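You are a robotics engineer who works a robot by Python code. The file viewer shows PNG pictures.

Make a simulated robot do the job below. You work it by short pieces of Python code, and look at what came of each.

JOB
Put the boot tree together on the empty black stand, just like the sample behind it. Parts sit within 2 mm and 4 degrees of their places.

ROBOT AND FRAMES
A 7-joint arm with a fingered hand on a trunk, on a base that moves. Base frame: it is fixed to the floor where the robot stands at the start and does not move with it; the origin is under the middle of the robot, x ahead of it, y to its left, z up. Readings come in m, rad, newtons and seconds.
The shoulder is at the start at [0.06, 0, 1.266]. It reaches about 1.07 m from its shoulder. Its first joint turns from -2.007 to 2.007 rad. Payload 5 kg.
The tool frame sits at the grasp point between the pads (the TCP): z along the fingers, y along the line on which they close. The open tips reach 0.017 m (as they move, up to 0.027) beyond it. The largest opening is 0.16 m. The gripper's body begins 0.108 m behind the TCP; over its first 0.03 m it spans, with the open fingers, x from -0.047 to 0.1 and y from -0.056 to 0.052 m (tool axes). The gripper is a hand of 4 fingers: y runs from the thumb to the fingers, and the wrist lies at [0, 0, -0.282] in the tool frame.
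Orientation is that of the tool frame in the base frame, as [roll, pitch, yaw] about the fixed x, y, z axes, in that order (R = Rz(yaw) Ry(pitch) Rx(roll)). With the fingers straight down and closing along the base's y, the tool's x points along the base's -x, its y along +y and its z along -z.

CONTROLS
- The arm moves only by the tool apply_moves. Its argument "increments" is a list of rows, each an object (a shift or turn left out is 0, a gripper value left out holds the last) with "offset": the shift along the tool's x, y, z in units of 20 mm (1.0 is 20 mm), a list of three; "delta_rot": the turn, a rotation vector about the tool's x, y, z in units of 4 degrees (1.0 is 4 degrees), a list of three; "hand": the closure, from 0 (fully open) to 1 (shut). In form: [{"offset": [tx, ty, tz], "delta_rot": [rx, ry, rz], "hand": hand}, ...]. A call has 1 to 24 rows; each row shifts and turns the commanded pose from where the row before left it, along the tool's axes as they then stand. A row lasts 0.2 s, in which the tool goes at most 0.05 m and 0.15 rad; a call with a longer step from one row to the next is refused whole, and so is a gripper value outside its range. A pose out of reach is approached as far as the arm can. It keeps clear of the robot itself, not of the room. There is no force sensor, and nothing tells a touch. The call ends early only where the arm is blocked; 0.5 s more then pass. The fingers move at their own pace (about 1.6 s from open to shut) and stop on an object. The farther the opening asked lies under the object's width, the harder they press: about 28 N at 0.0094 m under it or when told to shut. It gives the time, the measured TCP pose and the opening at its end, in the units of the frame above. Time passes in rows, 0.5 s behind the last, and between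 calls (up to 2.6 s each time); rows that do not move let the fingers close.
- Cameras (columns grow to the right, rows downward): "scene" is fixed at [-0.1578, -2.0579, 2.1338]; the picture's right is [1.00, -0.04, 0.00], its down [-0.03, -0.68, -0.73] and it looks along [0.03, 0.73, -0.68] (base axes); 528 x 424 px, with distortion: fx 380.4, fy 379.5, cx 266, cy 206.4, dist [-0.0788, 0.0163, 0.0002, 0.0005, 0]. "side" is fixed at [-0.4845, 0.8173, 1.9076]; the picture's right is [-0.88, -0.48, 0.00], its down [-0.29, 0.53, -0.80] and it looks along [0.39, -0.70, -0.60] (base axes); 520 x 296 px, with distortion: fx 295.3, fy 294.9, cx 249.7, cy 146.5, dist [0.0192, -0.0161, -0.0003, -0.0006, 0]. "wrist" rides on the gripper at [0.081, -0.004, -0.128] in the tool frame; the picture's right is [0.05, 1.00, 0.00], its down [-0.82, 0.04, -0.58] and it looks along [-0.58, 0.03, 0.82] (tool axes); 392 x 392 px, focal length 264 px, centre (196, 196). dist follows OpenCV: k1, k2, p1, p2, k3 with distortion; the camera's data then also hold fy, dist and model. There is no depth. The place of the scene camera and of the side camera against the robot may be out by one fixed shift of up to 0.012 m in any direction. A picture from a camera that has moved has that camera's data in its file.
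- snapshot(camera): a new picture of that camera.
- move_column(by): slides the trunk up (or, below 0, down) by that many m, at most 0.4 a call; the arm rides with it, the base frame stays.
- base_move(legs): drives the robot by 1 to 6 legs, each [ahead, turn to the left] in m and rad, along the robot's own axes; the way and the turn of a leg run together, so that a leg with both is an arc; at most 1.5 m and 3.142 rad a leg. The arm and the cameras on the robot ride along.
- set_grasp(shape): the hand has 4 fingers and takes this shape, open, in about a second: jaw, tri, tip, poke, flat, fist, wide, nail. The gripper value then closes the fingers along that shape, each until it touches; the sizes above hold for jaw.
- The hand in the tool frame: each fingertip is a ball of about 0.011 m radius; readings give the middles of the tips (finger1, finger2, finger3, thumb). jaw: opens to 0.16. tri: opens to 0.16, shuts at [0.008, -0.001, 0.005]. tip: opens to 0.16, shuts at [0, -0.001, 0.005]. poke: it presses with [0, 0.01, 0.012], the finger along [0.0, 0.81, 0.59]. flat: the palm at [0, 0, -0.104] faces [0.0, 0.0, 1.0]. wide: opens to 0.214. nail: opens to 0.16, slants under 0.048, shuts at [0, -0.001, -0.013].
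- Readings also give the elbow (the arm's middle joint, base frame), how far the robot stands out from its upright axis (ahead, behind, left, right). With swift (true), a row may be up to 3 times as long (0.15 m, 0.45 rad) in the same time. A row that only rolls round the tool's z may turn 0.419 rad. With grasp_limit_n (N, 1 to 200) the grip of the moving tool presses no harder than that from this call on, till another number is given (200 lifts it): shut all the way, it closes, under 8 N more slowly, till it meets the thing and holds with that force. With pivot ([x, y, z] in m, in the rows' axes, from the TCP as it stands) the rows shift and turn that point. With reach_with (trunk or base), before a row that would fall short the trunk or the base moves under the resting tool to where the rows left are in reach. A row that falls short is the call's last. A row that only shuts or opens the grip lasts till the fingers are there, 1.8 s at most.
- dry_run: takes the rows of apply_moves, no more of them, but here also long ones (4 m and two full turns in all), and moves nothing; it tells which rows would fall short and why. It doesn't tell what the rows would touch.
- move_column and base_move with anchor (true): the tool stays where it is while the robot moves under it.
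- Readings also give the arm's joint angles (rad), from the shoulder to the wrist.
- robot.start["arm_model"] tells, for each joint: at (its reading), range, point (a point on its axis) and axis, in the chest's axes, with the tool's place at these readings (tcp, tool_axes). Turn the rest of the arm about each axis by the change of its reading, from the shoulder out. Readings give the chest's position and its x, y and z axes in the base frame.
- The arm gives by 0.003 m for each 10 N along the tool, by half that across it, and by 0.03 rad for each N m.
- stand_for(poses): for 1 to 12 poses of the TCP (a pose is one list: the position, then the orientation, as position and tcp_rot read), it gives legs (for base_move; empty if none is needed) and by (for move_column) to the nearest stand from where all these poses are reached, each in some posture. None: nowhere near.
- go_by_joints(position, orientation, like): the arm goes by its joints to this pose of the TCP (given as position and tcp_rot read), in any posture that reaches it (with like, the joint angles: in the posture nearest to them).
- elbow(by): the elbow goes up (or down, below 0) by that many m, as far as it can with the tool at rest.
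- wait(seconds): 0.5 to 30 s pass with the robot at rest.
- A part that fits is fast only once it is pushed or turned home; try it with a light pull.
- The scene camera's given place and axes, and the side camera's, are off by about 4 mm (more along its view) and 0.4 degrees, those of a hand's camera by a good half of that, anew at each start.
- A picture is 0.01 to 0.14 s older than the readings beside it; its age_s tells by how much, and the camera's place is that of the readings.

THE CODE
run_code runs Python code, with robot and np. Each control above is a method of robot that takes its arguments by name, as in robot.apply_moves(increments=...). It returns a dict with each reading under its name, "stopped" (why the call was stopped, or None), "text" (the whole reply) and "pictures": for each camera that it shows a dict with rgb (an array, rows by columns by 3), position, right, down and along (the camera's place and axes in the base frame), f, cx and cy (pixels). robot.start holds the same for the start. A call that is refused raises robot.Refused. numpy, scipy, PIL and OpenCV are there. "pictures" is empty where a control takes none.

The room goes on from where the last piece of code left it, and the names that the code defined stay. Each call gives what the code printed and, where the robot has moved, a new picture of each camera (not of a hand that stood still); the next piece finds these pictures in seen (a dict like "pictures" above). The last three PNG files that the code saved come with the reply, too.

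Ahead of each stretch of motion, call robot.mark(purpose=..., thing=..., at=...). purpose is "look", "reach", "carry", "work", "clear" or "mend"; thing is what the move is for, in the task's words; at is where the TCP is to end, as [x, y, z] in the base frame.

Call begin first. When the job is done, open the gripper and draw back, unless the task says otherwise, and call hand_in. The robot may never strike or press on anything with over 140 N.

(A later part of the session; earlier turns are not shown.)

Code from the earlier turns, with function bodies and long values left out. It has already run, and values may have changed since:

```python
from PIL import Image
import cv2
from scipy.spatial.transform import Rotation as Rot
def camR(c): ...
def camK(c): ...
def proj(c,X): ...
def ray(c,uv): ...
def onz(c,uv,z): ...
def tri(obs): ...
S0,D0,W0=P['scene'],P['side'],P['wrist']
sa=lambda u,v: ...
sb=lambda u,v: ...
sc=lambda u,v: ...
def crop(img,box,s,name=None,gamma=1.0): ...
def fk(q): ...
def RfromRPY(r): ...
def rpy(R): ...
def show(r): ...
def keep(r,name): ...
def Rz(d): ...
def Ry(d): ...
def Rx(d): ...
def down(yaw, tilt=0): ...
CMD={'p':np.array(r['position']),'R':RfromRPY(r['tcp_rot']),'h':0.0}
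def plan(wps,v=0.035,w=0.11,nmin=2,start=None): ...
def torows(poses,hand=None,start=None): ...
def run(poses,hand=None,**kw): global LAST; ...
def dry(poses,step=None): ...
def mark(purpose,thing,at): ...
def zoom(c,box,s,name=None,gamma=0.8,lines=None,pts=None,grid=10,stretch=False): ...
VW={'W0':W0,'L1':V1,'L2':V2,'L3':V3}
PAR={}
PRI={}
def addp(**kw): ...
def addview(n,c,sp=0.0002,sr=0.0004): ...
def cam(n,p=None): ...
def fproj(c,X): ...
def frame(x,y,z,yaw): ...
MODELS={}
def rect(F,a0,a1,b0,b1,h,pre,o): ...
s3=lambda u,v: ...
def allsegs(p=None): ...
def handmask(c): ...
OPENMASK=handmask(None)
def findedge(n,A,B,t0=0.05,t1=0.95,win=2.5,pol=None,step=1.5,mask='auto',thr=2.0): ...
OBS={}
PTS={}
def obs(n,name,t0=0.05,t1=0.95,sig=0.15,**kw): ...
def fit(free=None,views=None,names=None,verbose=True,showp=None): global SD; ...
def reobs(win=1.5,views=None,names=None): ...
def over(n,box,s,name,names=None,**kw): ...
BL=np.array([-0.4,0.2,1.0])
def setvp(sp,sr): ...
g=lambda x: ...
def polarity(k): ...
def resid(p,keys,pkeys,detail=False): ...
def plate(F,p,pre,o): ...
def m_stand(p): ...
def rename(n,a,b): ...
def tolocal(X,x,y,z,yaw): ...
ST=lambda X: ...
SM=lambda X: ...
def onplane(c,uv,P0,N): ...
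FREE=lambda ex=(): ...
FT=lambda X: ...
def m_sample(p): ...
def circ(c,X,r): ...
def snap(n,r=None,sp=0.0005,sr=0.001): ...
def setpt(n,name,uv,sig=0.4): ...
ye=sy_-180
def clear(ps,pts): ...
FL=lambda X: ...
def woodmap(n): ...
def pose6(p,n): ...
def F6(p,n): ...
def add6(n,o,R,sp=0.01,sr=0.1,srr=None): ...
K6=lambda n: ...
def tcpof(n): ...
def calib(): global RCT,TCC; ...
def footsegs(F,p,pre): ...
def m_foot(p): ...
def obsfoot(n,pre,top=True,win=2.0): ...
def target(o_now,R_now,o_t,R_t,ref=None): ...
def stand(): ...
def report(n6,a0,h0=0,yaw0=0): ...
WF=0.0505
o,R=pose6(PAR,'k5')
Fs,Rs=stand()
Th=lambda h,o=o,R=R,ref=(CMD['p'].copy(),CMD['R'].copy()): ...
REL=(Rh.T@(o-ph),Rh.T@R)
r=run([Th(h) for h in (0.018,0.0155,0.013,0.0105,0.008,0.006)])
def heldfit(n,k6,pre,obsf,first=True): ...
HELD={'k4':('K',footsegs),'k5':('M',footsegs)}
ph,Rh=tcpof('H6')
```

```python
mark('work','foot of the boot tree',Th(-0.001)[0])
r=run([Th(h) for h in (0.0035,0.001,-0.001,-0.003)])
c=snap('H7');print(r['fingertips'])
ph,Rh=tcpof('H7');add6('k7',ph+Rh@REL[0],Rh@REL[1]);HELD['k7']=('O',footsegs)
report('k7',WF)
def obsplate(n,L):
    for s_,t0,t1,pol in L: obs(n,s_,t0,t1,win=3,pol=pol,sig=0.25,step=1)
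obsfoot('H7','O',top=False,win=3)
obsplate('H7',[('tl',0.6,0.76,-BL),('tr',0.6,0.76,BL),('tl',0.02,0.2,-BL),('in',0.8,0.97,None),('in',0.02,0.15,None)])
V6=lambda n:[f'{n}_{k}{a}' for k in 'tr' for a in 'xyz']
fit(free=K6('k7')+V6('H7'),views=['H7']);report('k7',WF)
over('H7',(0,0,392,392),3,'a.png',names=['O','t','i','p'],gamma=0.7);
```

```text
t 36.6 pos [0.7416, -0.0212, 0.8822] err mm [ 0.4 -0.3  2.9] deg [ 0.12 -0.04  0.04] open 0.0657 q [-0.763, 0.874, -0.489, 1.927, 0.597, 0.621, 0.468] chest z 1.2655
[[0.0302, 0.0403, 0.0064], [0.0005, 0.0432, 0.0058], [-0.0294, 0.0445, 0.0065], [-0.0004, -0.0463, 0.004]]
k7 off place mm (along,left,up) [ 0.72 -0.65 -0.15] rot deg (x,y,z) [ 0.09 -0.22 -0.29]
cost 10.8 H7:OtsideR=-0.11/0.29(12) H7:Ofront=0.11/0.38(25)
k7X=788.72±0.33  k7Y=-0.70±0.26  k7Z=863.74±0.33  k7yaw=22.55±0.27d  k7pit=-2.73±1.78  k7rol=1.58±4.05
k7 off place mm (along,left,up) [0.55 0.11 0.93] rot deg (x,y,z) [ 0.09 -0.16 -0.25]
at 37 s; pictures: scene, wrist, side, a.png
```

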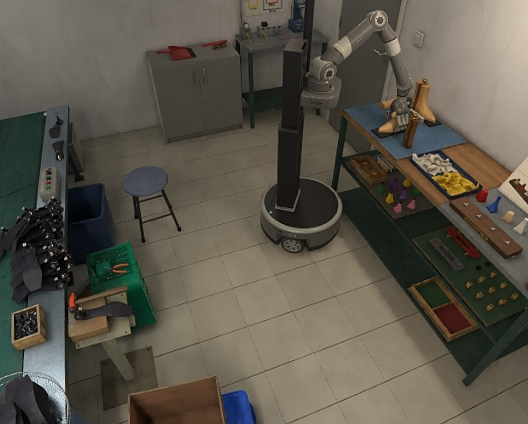

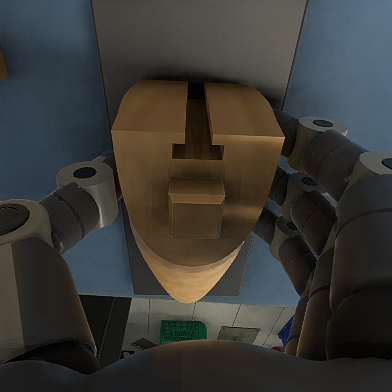

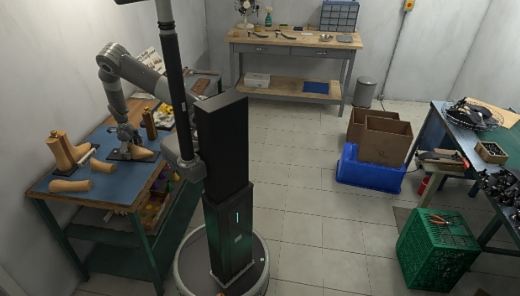

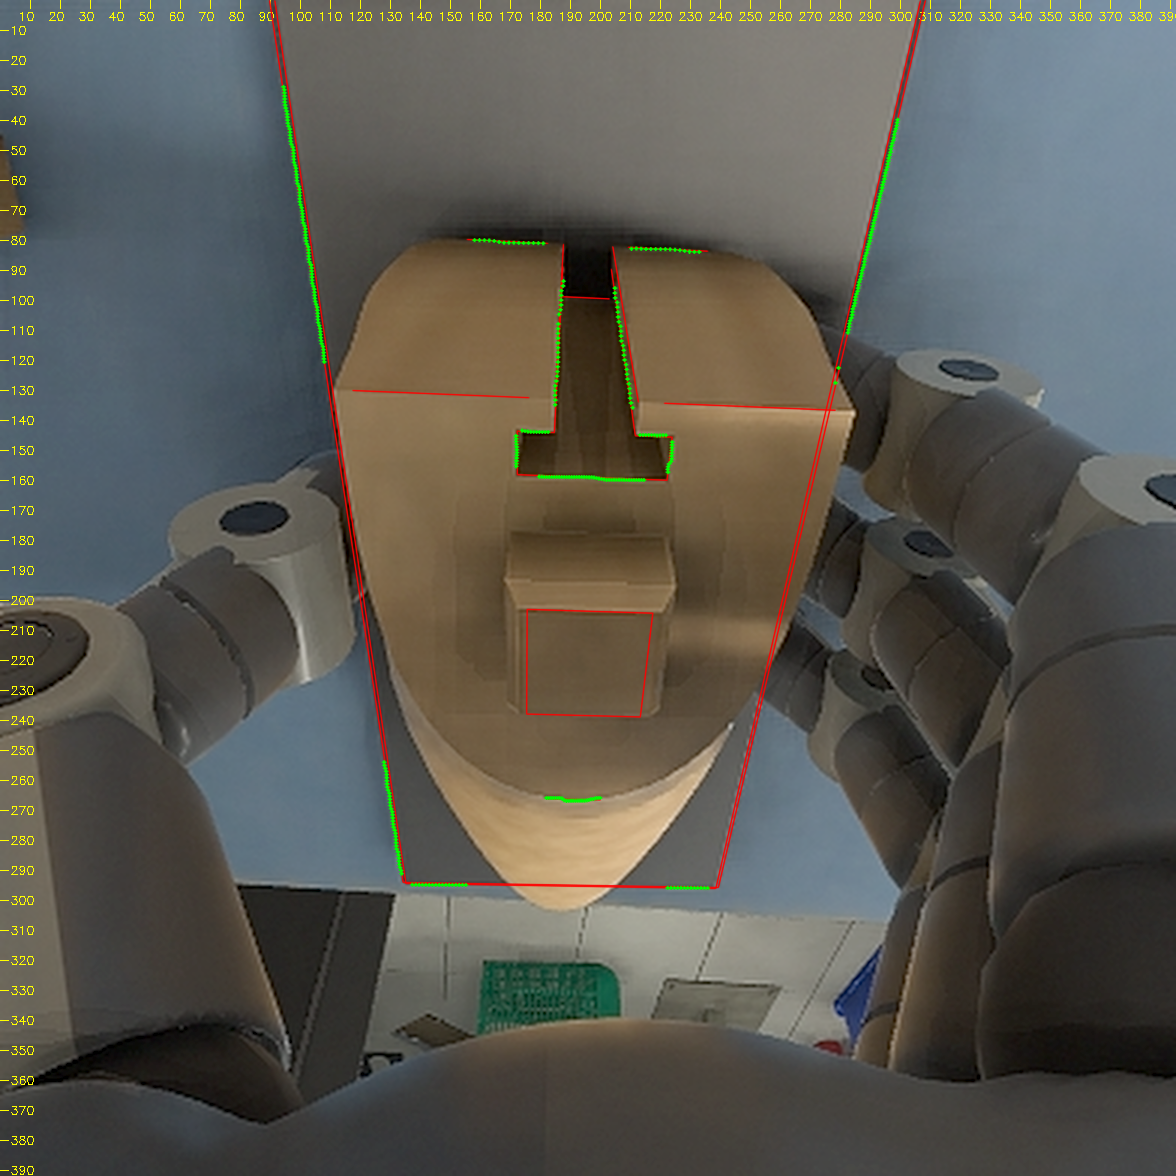

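```python
mark('work','foot of the boot tree',Th(0.003)[0])
r=run([Th(h) for h in (0.0,0.002,0.0035)])
c=snap('H8');print(r['fingertips'])
ph,Rh=tcpof('H8');add6('k8',ph+Rh@REL[0],Rh@REL[1]);HELD['k8']=('Q',footsegs)
report('k8',WF)
obsfoot('H8','Q',top=False,win=3)
obsplate('H8',[('tl',0.6,0.76,-BL),('tr',0.62,0.76,BL),('tl',0.02,0.2,-BL),('in',0.8,0.97,None),('in',0.02,0.15,None)])
fit(free=K6('k8')+V6('H8'),views=['H8']);report('k8',WF)
for n in('H5','H6','H7','H8'): print(n,VW[n]['position'],VW[n]['cmd'][0],VW[n]['position'][2]-VW[n]['cmd'][0][2])
Image.fromarray(np.hstack([zoom(VW[n],(90,40,310,320),3,gamma=0.6) for n in('H7','H8')])).save('a.png')
```

```text
t 37.7 pos [0.7414, -0.0214, 0.8849] err mm [ 0.2 -0.5 -0.9] deg [ 0.08  0.07 -0.08] open 0.0657 q [-0.766, 0.867, -0.494, 1.93, 0.59, 0.628, 0.471] chest z 1.2656
[[0.0302, 0.0403, 0.0064], [0.0001, 0.0437, 0.0074], [-0.0304, 0.0433, 0.007], [-0.0004, -0.0463, 0.004]]
k8 off place mm (along,left,up) [ 0.37 -0.83  2.49] rot deg (x,y,z) [ 0.13 -0.13 -0.28]
cost 9.2 
k8X=788.51±0.33  k8Y=-0.82±0.27  k8Z=866.02±0.33  k8yaw=22.65±0.27d  k8pit=-4.05±1.80  k8rol=3.00±4.21
k8 off place mm (along,left,up) [0.32 0.08 3.2 ] rot deg (x,y,z) [ 0.17 -0.23 -0.14]
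H5 [0.8169 0.0155 1.0288] [ 0.7421 -0.0207  0.9029] 0.12590159027841863
H6 [0.8162 0.015  1.0151] [ 0.7412 -0.0209  0.8883] 0.1268369677167035
H7 [0.8163 0.015  1.0082] [ 0.7412 -0.0209  0.8793] 0.1289369677167036
H8 [0.8163 0.0147 1.0108] [ 0.7412 -0.0209  0.8858] 0.12503696771670358
at 38 s; pictures: scene, wrist, side, a.png
```

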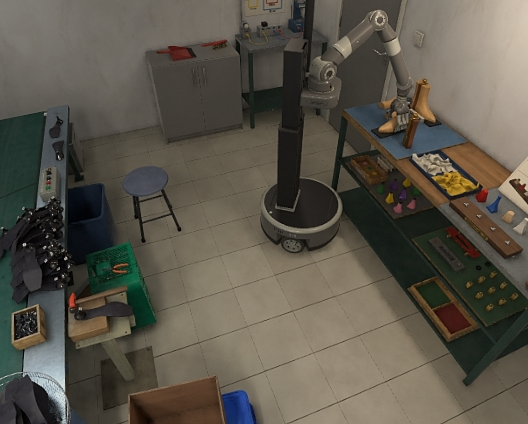

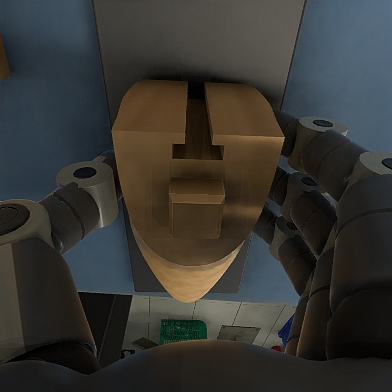

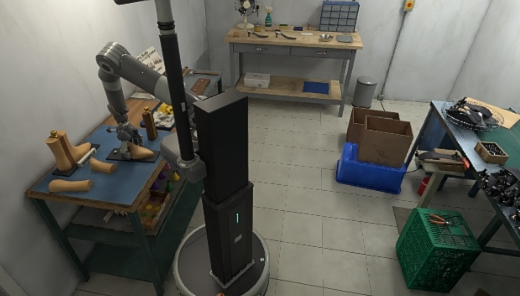

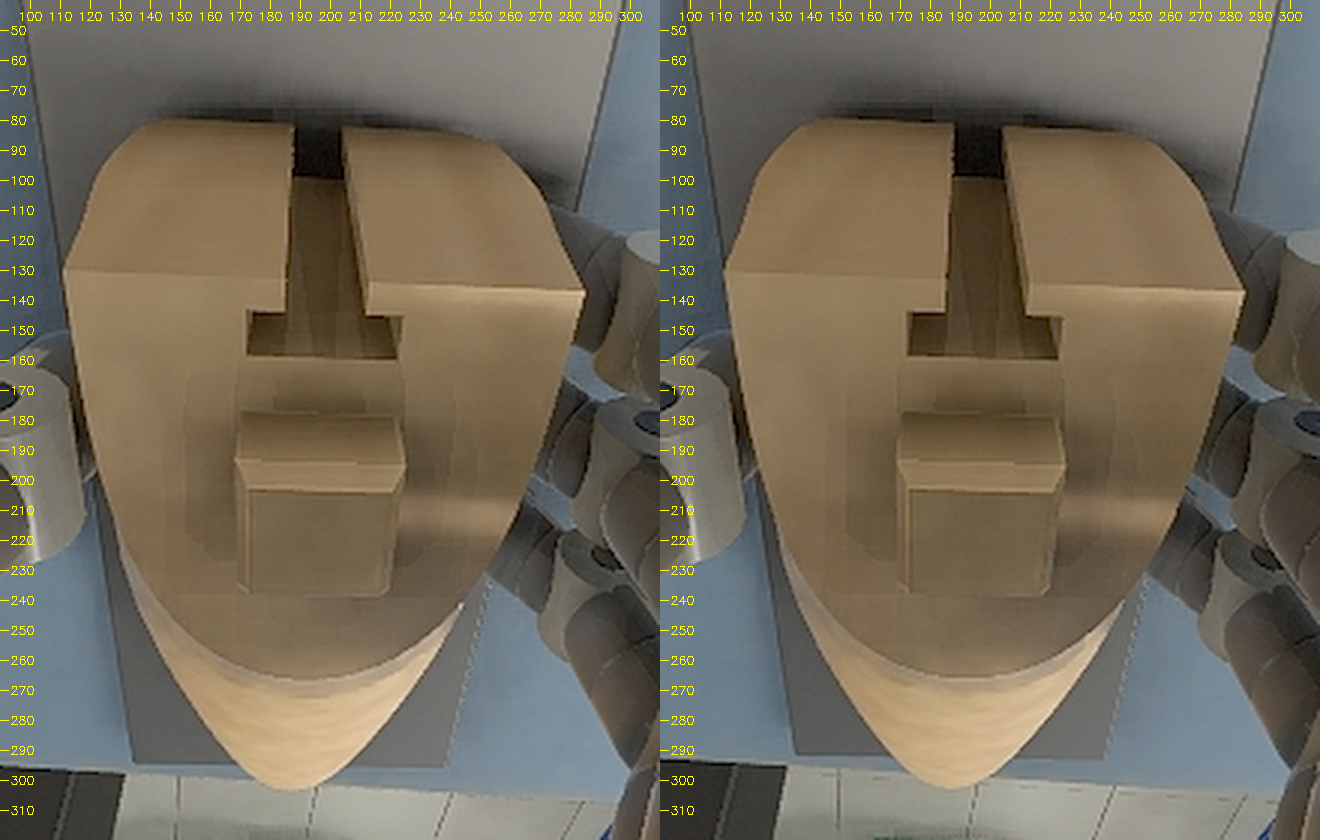

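```python
mark('work','foot of the boot tree',Th(-0.001)[0])
r=run([Th(h) for h in (0.001,-0.002,-0.005,-0.008,-0.009)])
c=snap('H9');print(r['fingertips'])
r=run([Th(h) for h in (-0.004,0.0,0.002,0.003)])
c=snap('H10');print(r['fingertips'])
for n,k6,pre in (('H9','k9','R'),('H10','k10','S')):
    ph,Rh=tcpof(n);add6(k6,ph+Rh@REL[0],Rh@REL[1]);HELD[k6]=(pre,footsegs)
    obsfoot(n,pre,top=False,win=4)
    obsplate(n,[('tl',0.6,0.76,-BL),('tr',0.62,0.76,BL),('tl',0.02,0.2,-BL),('in',0.8,0.97,None),('in',0.02,0.15,None)])
    fit(free=K6(k6)+V6(n),views=[n]);report(k6,WF)
for n in('H7','H8','H9','H10'): print(n,VW[n]['position'],VW[n]['cmd'][0],VW[n]['position'][2]-VW[n]['cmd'][0][2])
Image.fromarray(np.hstack([zoom(VW[n],(90,40,310,320),3,gamma=0.6) for n in('H9','H10')])).save('a.png')
```

```text
t 38.9 pos [0.7417, -0.0224, 0.8821] err mm [ 0.5 -1.5  8.8] deg [-0.41 -0.57 -0.13] open 0.0658 q [-0.77, 0.876, -0.49, 1.929, 0.602, 0.609, 0.478] chest z 1.2646
[[0.0304, 0.0391, 0.0054], [0.0001, 0.0437, 0.0055], [-0.0304, 0.0442, 0.0065], [-0.0004, -0.0463, 0.004]]
t 40.0 pos [0.7416, -0.0216, 0.8859] err mm [ 0.4 -0.7  0.6] deg [-0.08  0.    0.21] open 0.0658 q [-0.768, 0.869, -0.494, 1.929, 0.586, 0.625, 0.475] chest z 1.2644
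[[0.0304, 0.0391, 0.0054], [0.0004, 0.0443, 0.006], [-0.0299, 0.0439, 0.0065], [-0.0004, -0.0463, 0.004]]
cost 73.0 H9:RbotR=0.03/1.67(15) H9:tl=0.50/0.12(48) H9:tr=-0.61/0.54(19) H9:in=-0.30/0.11(17) H9:in=-0.33/0.06(13)
k9X=790.63±0.34  k9Y=-0.60±0.27  k9Z=865.85±0.34  k9yaw=23.48±0.27d  k9pit=-8.20±1.79  k9rol=-1.46±4.16
k9 off place mm (along,left,up) [ 2.36 -0.54  3.03] rot deg (x,y,z) [-0.08 -0.47  0.68]
cost 69.7 H10:Sfront=0.17/0.32(25) H10:tl=0.49/0.14(77) H10:tr=-0.95/0.78(11) H10:in=-0.56/0.05(17) H10:in=-0.25/0.19(13)
k10X=790.39±0.35  k10Y=-0.28±0.28  k10Z=868.16±0.34  k10yaw=23.06±0.27d  k10pit=-5.81±1.80  k10rol=11.55±4.41
k10 off place mm (along,left,up) [ 2.26 -0.15  5.35] rot deg (x,y,z) [ 0.66 -0.33  0.26]
H7 [0.8163 0.015  1.0082] [ 0.7412 -0.0209  0.8793] 0.1289369677167036
H8 [0.8163 0.0147 1.0108] [ 0.7412 -0.0209  0.8858] 0.12503696771670358
H9 [0.8156 0.0151 1.0092] [ 0.7412 -0.0209  0.8733] 0.13593696771670372
H10 [0.8164 0.0148 1.0117] [ 0.7412 -0.0209  0.8853] 0.12643696771670365
at 40 s; pictures: scene, wrist, side, a.png
```

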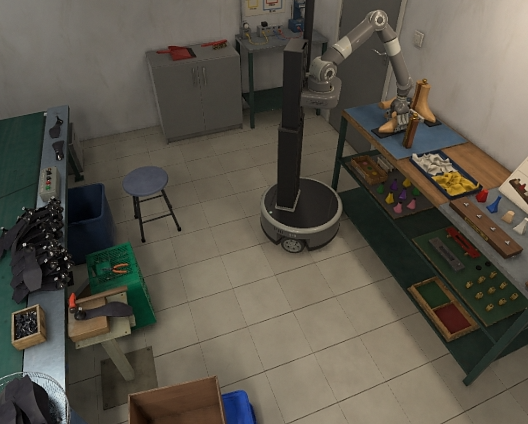

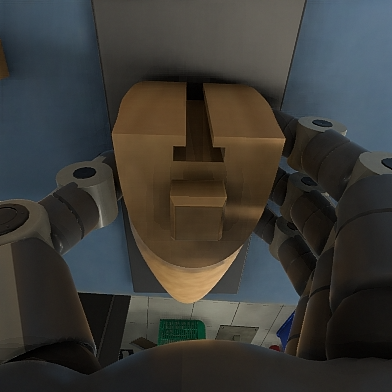

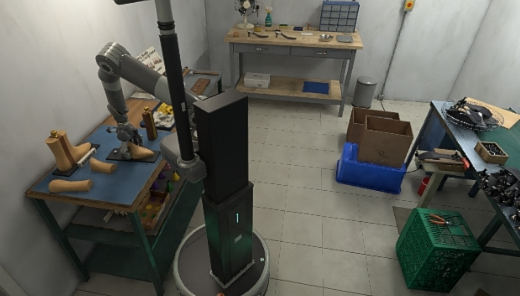

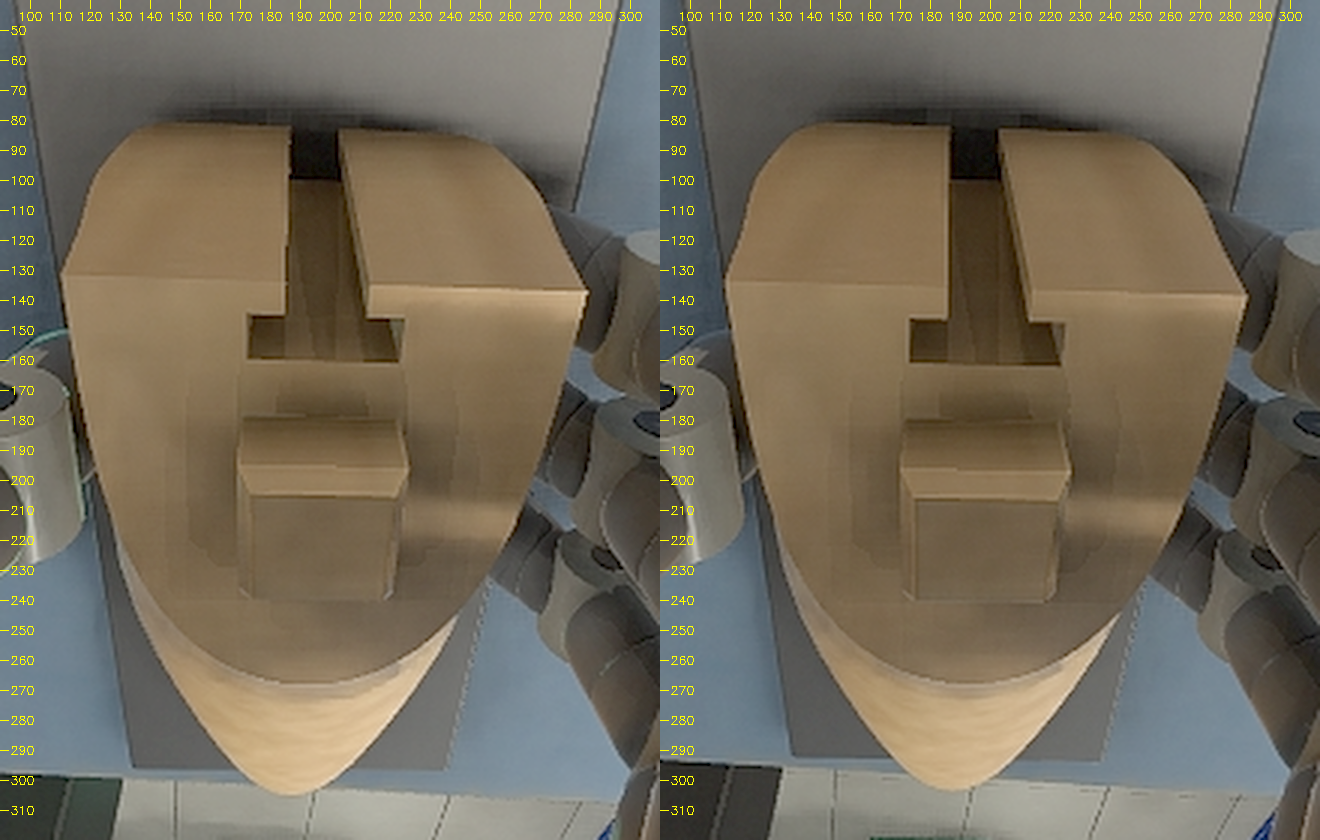

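```python
for D_ in (OBS,PTS):
    for k in [k for k in D_ if k[0] in('H8','H9','H10')]: del D_[k]
for n6 in ('k6','k8','k9','k10'):
    HELD.pop(n6)
    for k in K6(n6): PAR.pop(k);PRI.pop(k)
def dropview(n):
    for k in V6(n): PAR.pop(k);PRI.pop(k)
    OLD[n]=VW.pop(n)
OLD={}
for n in ('G4','H0','G6','H2','H3','H6','H8','H9','H10'): dropview(n)
mark('carry','foot of the boot tree',Th(0)[0])
r=run([Th(h) for h in (0.001,-0.001)])
p0=CMD['p'].copy();R0=CMD['R']
LK=(np.array([0.70,0.19,1.0]),down(24,0))
mark('clear','foot of the boot tree',p0+[0,0,0.08])
ps=[(p0+[0,0,z],R0) for z in (0.001,0.002,0.003,0.012,0.035,0.06)]
r=run(ps,hand=0.36)
c=snap('E1');print(r['fingertips'])
addp(qa=(WF,0.003),qb=(0,0.003),qyaw=(0,0.05),qh=(0,0.002))
def m_placed(p):
    x,y,_=frame(p['sx'],p['sy'],0,p['syaw'])(p['qa'],p['qb'],0)
    return footsegs(frame(x,y,p['sz']+p['qh'],p['syaw']+p['qyaw']),p,'Q')
MODELS['placed']=m_placed
over('E1',(0,0,392,392),3,'a.png',names=['Q','t','i','p'],gamma=0.7);
```

```text
t 40.6 pos [0.7424, -0.0218, 0.8815] err mm [ 1.2 -0.9  0.2] deg [-0.11 -0.07  0.27] open 0.0657 q [-0.766, 0.874, -0.49, 1.927, 0.59, 0.62, 0.475] chest z 1.2645
t 42.3 pos [0.7406, -0.0209, 0.9421] err mm [-0.6 -0.   0.8] deg [0.   0.1  0.21] open 0.1021 q [-0.841, 0.766, -0.59, 1.958, 0.496, 0.733, 0.492] chest z 1.2663
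[[0.0299, 0.0622, 0.0061], [-0.0003, 0.0613, 0.006], [-0.03, 0.0621, 0.0068], [0.0006, -0.0629, 0.0037]]
at 42 s; pictures: scene, wrist, side, a.png
```

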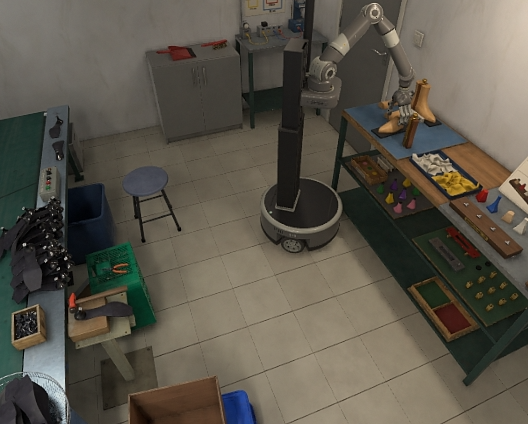

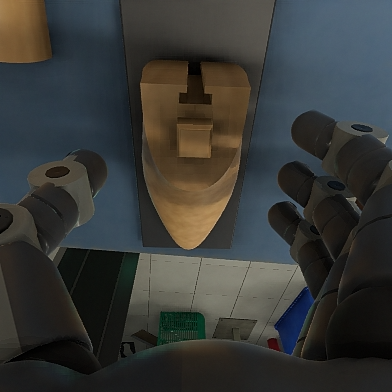

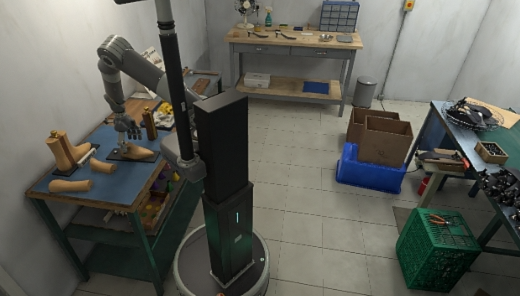

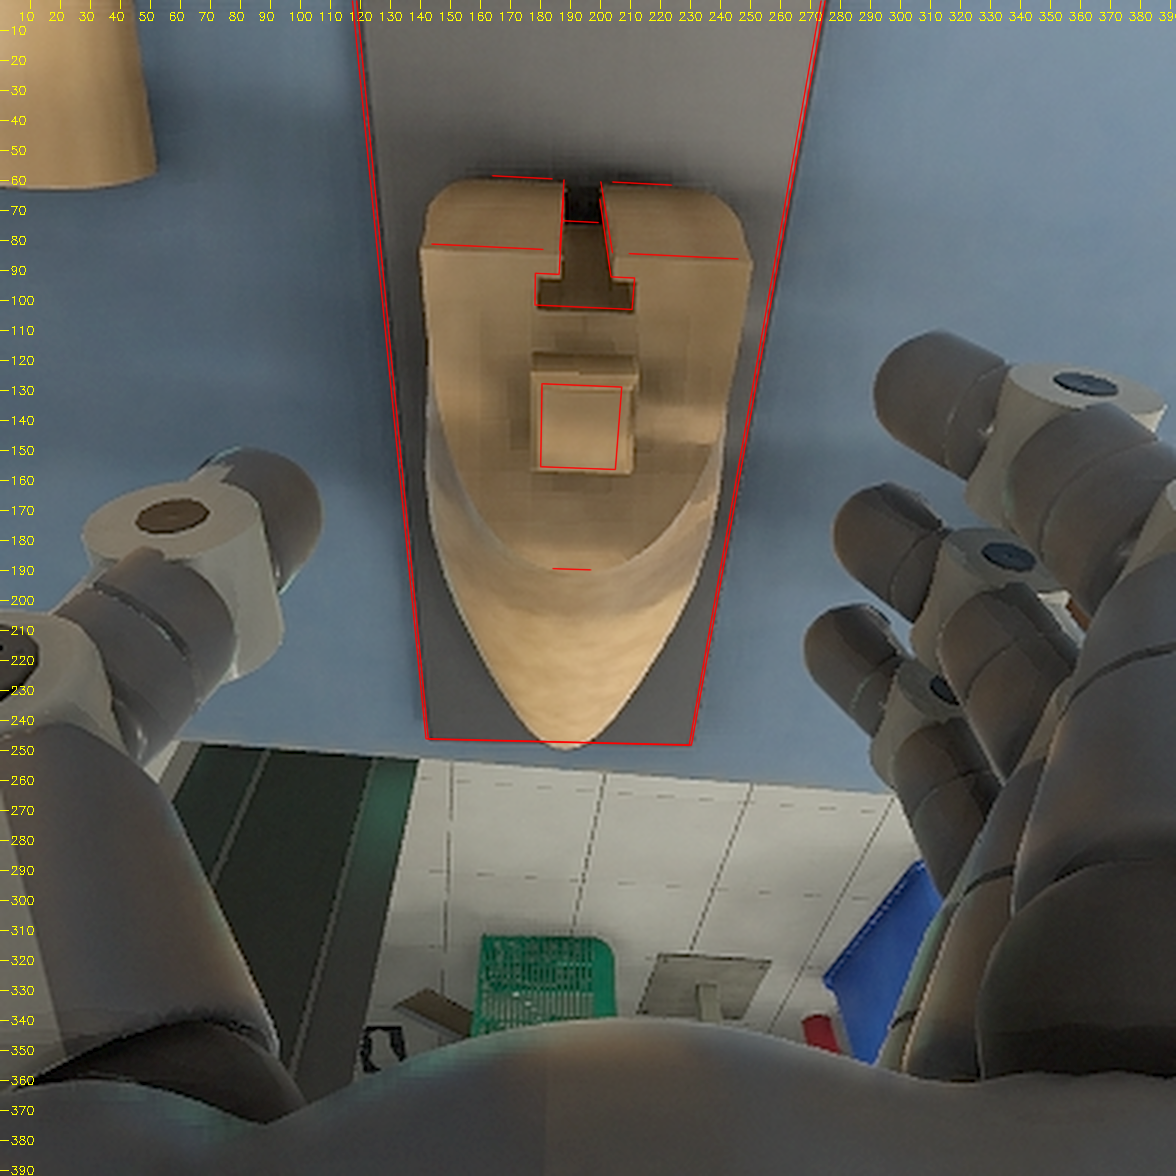

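```python
obsfoot('E1','Q',win=2.5);setpt('E1','Qtoe',(187.7,250),0.6)
obsplate('E1',[('tl',0.62,0.76,-BL),('tr',0.62,0.76,BL),('tl',0.02,0.3,-BL),('in',0.62,0.97,None),('in',0.02,0.35,None)])
fit(showp=['qa','qb','qh','qyaw','sx','sy','sz','syaw','sT','wf','wb','fH'])
p0=CMD['p'].copy()
LK=(np.array([0.70,0.215,1.0]),down(26,0))
ps=plan([(p0+[0,0.012,0.045],down(ye+15)),(np.array([0.725,0.10,1.005]),down(-65)),LK],v=0.035,w=0.147)
print(len(ps),clear(ps,[(0.1,0,0),(0,-0.106,0),(0.05,0.1,0),(-0.05,0.1,0)]))
dry(ps)
```

```text
cost 142.1 L1:tr=0.55/0.24(98) L1:un=0.22/0.28(52) L2:tr=0.39/0.18(114) L2:tl=-0.57/0.39(83) L1:stf=0.36/0.17(8) L2:stf=0.62/0.08(13) L3:FtopR=0.24/0.25(12) L3:FneckinR=0.35/0.24(13) L3:FtsideL=-0.59/0.12(5) L3:FlipR=0.35/0.12(4) G2:Gfront=-0.28/0.30(14) G3:Gfront=0.05/0.34(24) G5:Jfront=0.31/0.24(25) G5:JneckinL=0.26/0.24(24) H4:tl=-0.12/0.32(24) H7:OtsideR=-0.11/0.29(12) H7:Ofront=0.12/0.38(25) G5:JnR=[-0.3 -0.3]
sx=741.64±0.27  sy=-20.84±0.24  sz=862.67±1.38  syaw=22.81±0.12d  sT=10.68±0.59  wf=50.63±0.34  wb=79.83±0.42  fH=69.40±0.44  qa=50.74±0.47  qb=0.56±0.16  qyaw=0.33±0.16d  qh=0.39±0.91
24 0.07974157687065604
every row is in reach
fingertips at the last pose, as now bent (base frame): [[0.646, 0.257, 0.994], [0.673, 0.269, 0.994], [0.7, 0.283, 0.993], [0.728, 0.158, 0.996]]
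at 42 s; pictures: scene, wrist, side
```

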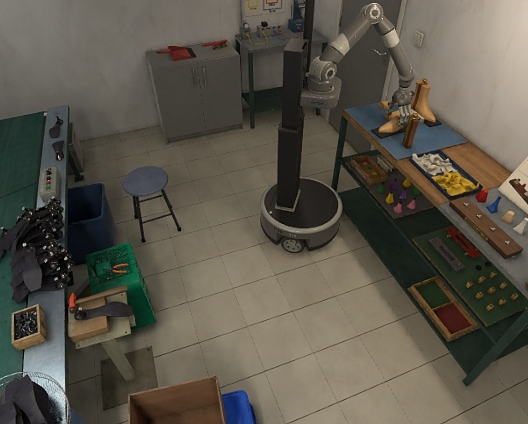

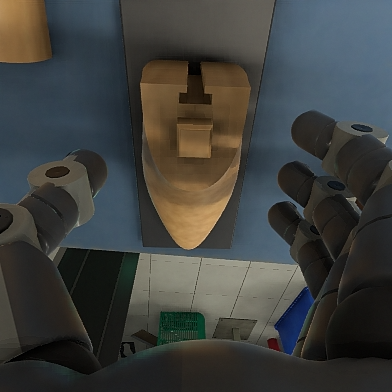

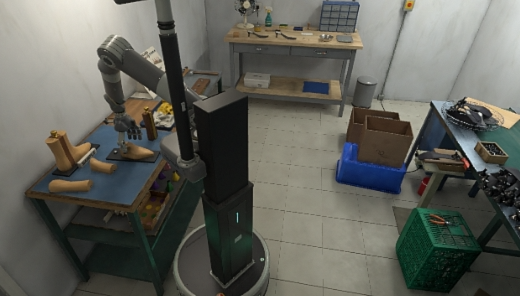

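```python
mark('reach','back piece of the boot tree',LK[0])
r=run(ps,hand=[0.36]*8+[0.0]*16)
c=snap('B1');c['mask']=OPENMASK
zoom(c,(0,0,392,392),3,'a.png',gamma=0.7);
```

```text
t 47.6 pos [0.7005, 0.2148, 0.9995] err mm [ 0.5 -0.2 -0.5] deg [-0.08 -0.17  0.28] open 0.1599 q [-0.696, 0.599, 0.154, 1.876, -0.347, 0.784, -1.599] chest z 1.2662
at 48 s; pictures: scene, wrist, side, a.png
```

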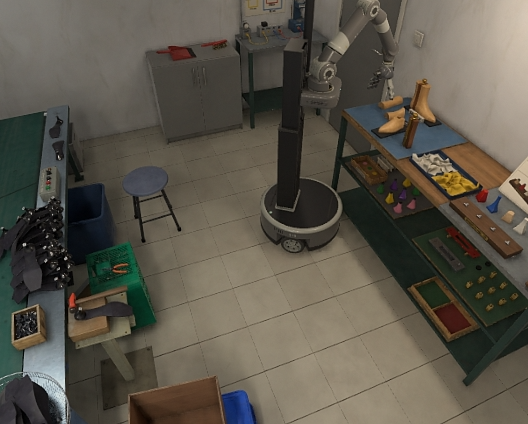

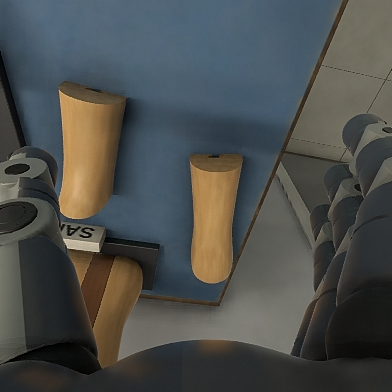

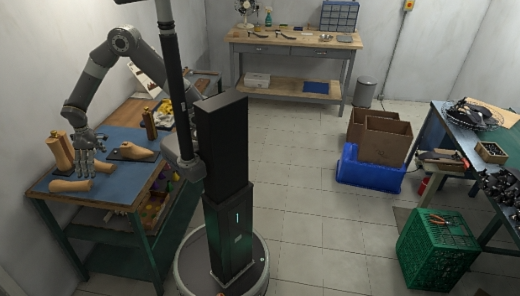

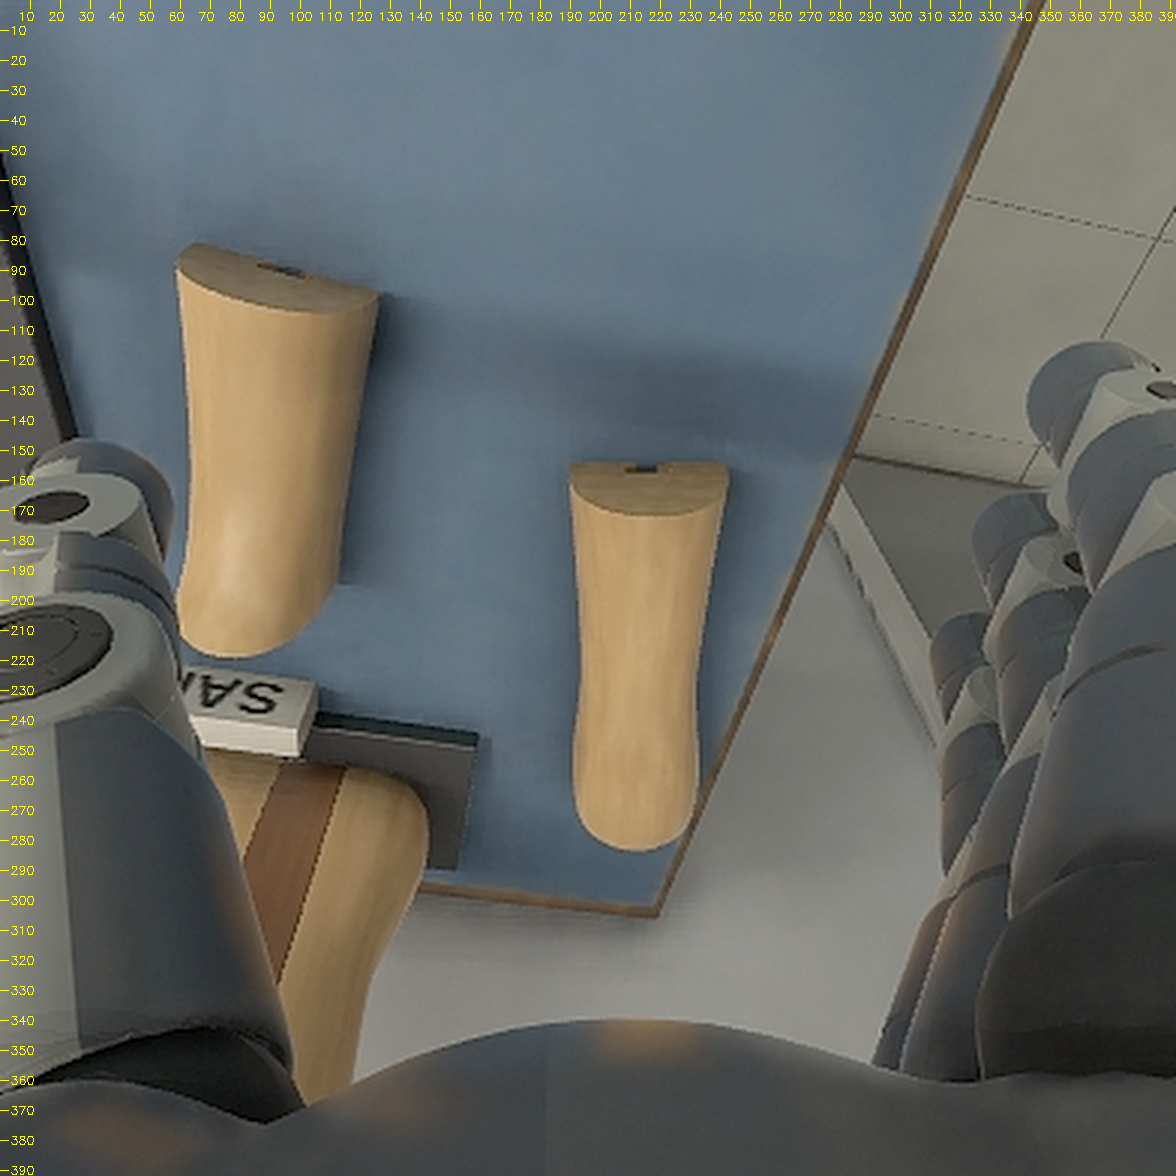

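```python
zoom(VW['B1'],(180,145,252,185),16,'a.png',gamma=0.7,stretch=True)
zoom(VW['B1'],(52,72,134,115),14,'b.png',gamma=0.7,stretch=True)
zoom(VW['L1'],(228,168,280,205),18,'c.png',gamma=0.7,stretch=True)
zm=PAR['sz']-PAR['sT'];cb=cam('B1')
for nm,(a,b) in dict(back=((189.8,154.2),(242.3,154.5)),shin=((65,80.6),(126.5,97.6))).items():
    A=onz(cb,a,zm);B=onz(cb,b,zm);print(nm,A,B,(A+B)/2,np.linalg.norm(A-B),np.degrees(np.arctan2(*(B-A)[[1,0]]))-90)
```

```text
back [0.75  0.237 0.852] [0.7209 0.2899 0.852 ] [0.7355 0.2634 0.852 ] 0.060399656156096264 28.843255055643965
shin [0.7399 0.0928 0.852 ] [0.7258 0.151  0.852 ] [0.7329 0.1219 0.852 ] 0.05985352412029627 13.60596072437842
at 48 s; pictures: a.png, b.png, c.png
```

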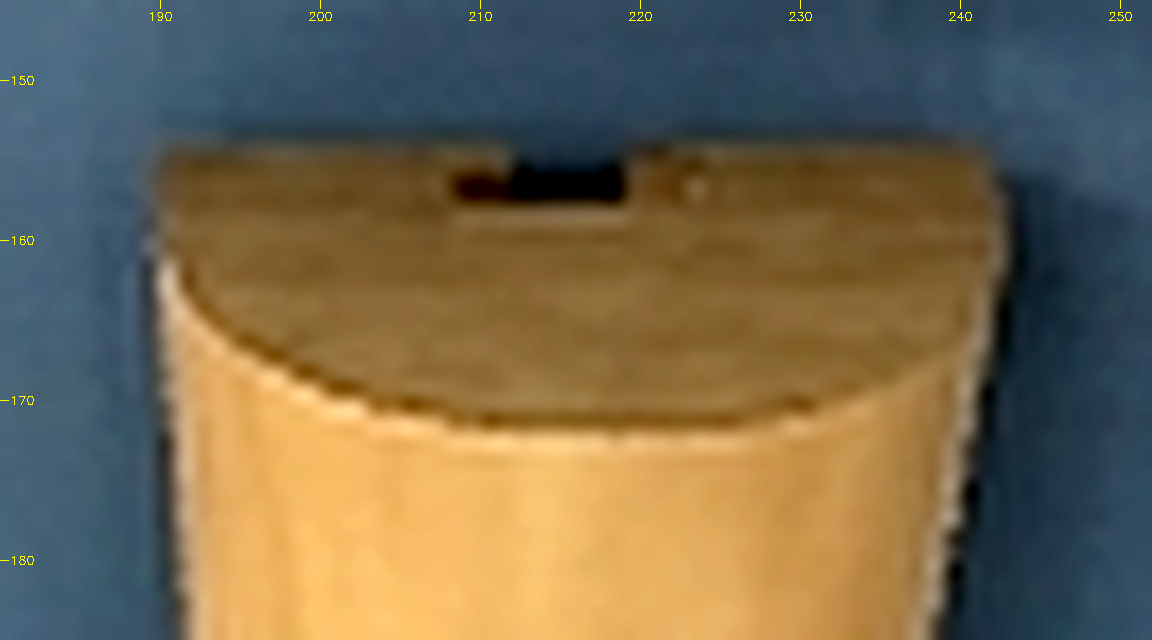

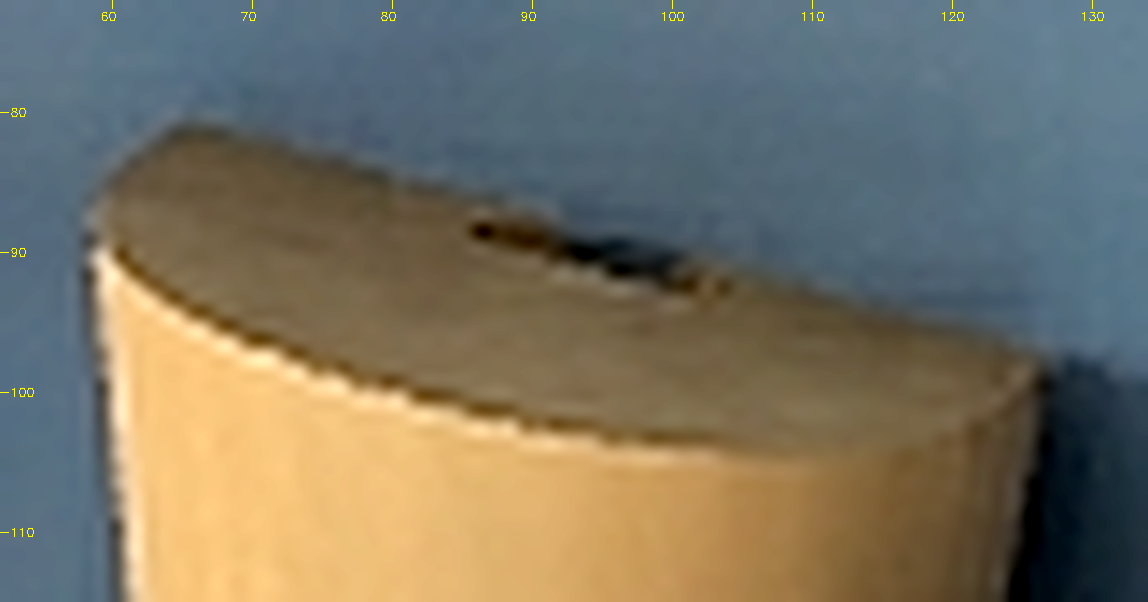

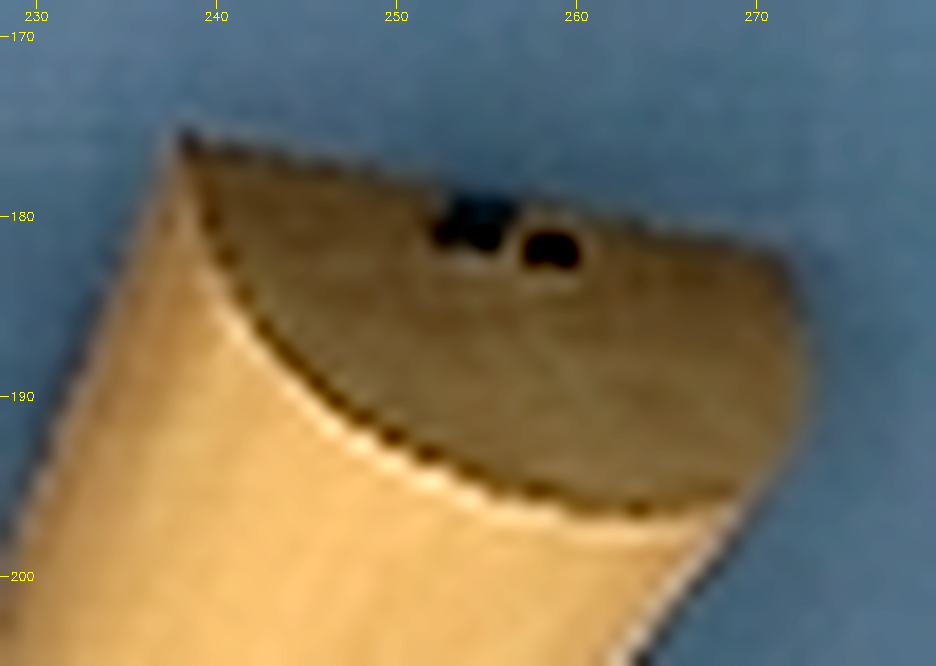

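```python
def rectify(n,O,ex,ey,xr,yr,st=0.0002,gamma=0.7,g=0.01):
    X,Y=np.meshgrid(np.arange(xr[0],xr[1],st),np.arange(yr[1],yr[0],-st))
    Pw=O+X.reshape(-1,1)*ex+Y.reshape(-1,1)*ey
    uv=fproj(cam(n),Pw).reshape(X.shape+(2,)).astype(np.float32)-0.5
    im=cv2.remap(VW[n]['rgb'],uv[...,0],uv[...,1],cv2.INTER_CUBIC)
    im=(255*(im/255.)**gamma).astype(np.uint8)
    for x in np.arange(np.ceil(xr[0]/g)*g,xr[1],g):
        for y in np.arange(np.ceil(yr[0]/g)*g,yr[1],g):
            cv2.circle(im,(int((x-xr[0])/st),int((yr[1]-y)/st)),2,(255,0,0) if abs(x)<1e-6 or abs(y)<1e-6 else (255,255,0),-1)
    return im
ez=np.array([0,0,1.])
OB,yb=np.array([0.7355,0.2634,zm]),28.8;OS,ys=np.array([0.7329,0.1219,zm]),13.6
db,lb=Rz(yb)[:,0],Rz(yb)[:,1];ds,ls=Rz(ys)[:,0],Rz(ys)[:,1]
a=rectify('B1',OB,-lb,ez,(-0.04,0.04),(-0.005,0.055));b=rectify('B1',OS,-ls,ez,(-0.04,0.04),(-0.005,0.055));c=rectify('L1',OS,-ls,ez,(-0.04,0.04),(-0.005,0.055))
Image.fromarray(np.hstack([a,b,c])).save('a.png')
a=rectify('B1',OB+[0,0,0.012],-lb,db,(-0.045,0.045),(-0.02,0.23),st=0.0003);b=rectify('B1',OS+[0,0,0.012],-ls,ds,(-0.045,0.045),(-0.02,0.23),st=0.0003);c=rectify('L2',OS+[0,0,0.0],-ls,ds,(-0.045,0.045),(-0.02,0.23),st=0.0003)
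d=rectify('L1',OB+[0,0,0.0],-lb,db,(-0.045,0.045),(-0.02,0.23),st=0.0003)
Image.fromarray(np.hstack([a,d,b,c])).save('b.png')
Fm=frame(PAR['mx'],PAR['my'],PAR['sz'],PAR['myaw']+np.pi);ea=Fm(1,0,0)-Fm(0,0,0)
a=rectify('L1',Fm(0,0,0),ea,ez,(-0.01,0.14),(-0.01,0.2),st=0.0003);b=rectify('B1',Fm(0,0,0),ea,ez,(-0.01,0.14),(-0.01,0.2),st=0.0003)
Image.fromarray(np.hstack([a,b])).save('c.png')
for k,o in {'sample top':[(S0,(375+640/12,72+150/12)),(D0,(40+300/12,115+205/12))],'wedge top':[(S0,(375+480/12,72+575/12)),(cam('W0'),(225.5,316))]}.items(): print(k,*tri(o))
```

```text
sample top [0.969  0.1653 1.0607] [array([-1.6,  1.9]), array([-2.2, -2.2])]
wedge top [ 0.7713 -0.2037  1.0356] [array([ 0.2, -0.4]), array([-0.5, -1.7])]
at 48 s; pictures: a.png, b.png, c.png
```

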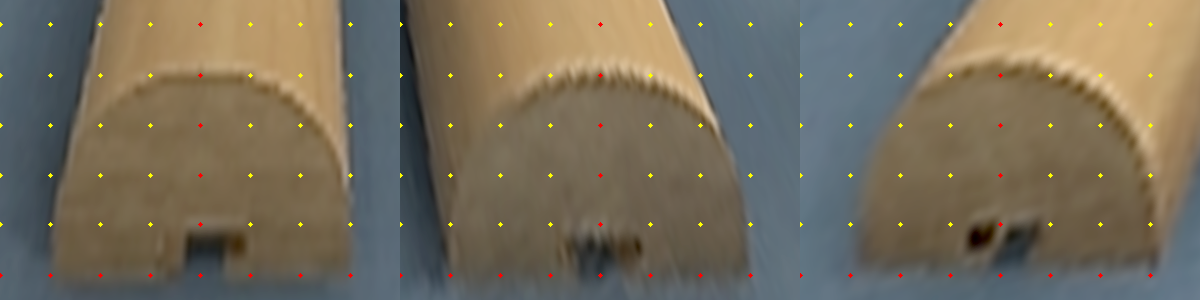

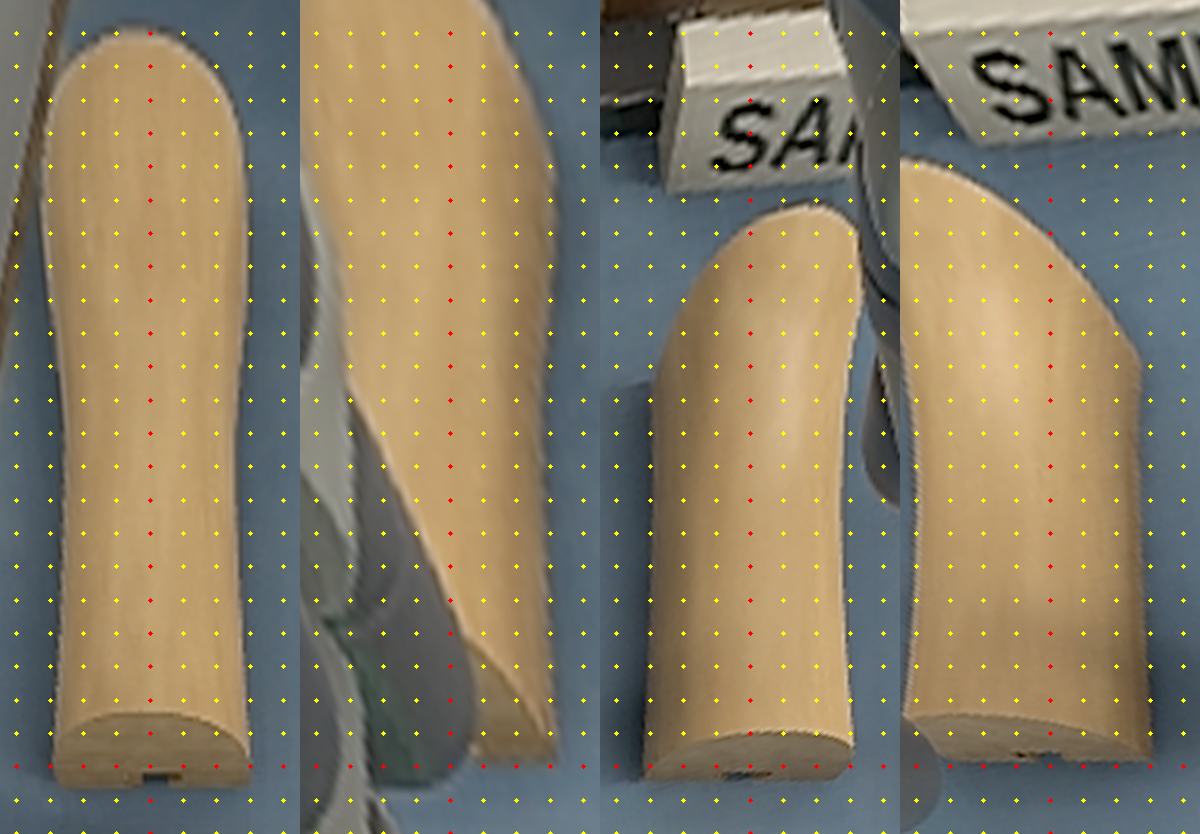

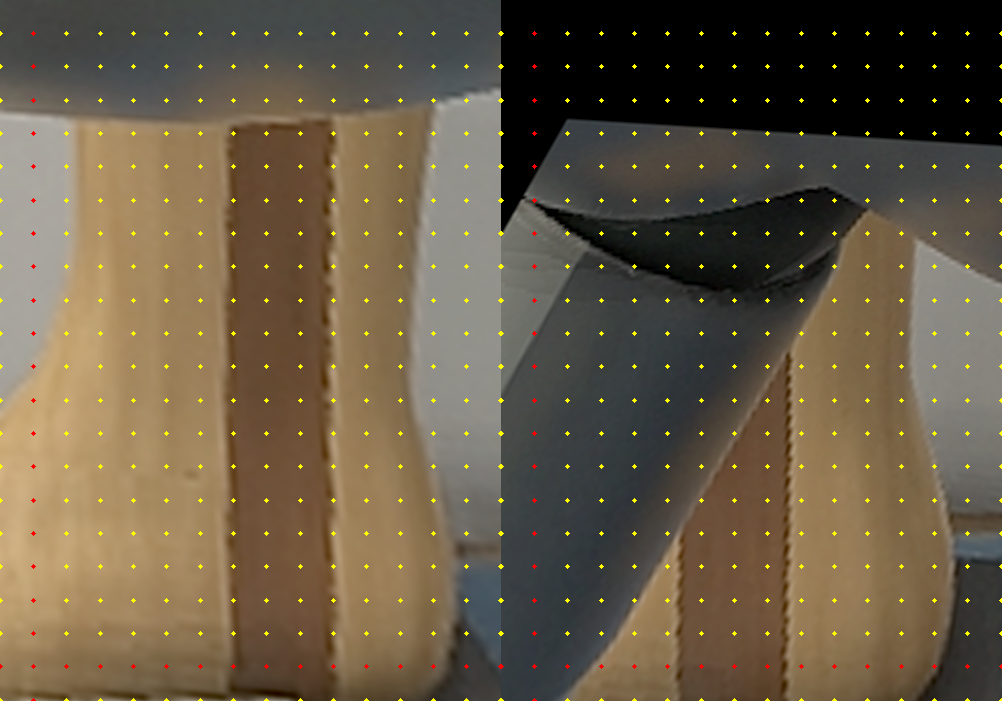

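```python
yb=29.3;db,lb=Rz(yb)[:,0],Rz(yb)[:,1]
mark('reach','back piece of the boot tree',OB+db*0.02+[0,0,0.018])
r=robot.set_grasp(shape='tip');LAST=r
print(r['text'])
```

```text
t: 48.5
position: [0.7006, 0.2146, 0.9996]
tcp_rot: [-3.139, 0.002, -2.686]
opening: 0.1599
shape: tip
fingertips: [[0.0304, 0.1215, -0.0122], [-0.0003, 0.0902, 0.0073], [-0.0293, 0.1237, -0.0125], [0.0001, -0.093, 0.0047]]
joint angles: [-0.695, 0.599, 0.154, 1.876, -0.346, 0.784, -1.599]
elbow: [0.4725, 0.0531, 1.5644]
trunk travel left (down, up): [-0.875, 0.115]
robot x, y, heading: [0.1868, -0.0269, -0.301]
stands out: [0.503, 0.302, 0.512, 0.345]
chest position: [0.1872, -0.0272, 1.2662]
chest axes: [[0.9551, -0.2963, -0.0001], [0.2963, 0.9551, -0.0002], [0.0001, 0.0002, 1.0]]
at 48 s; pictures: scene, wrist, side
```

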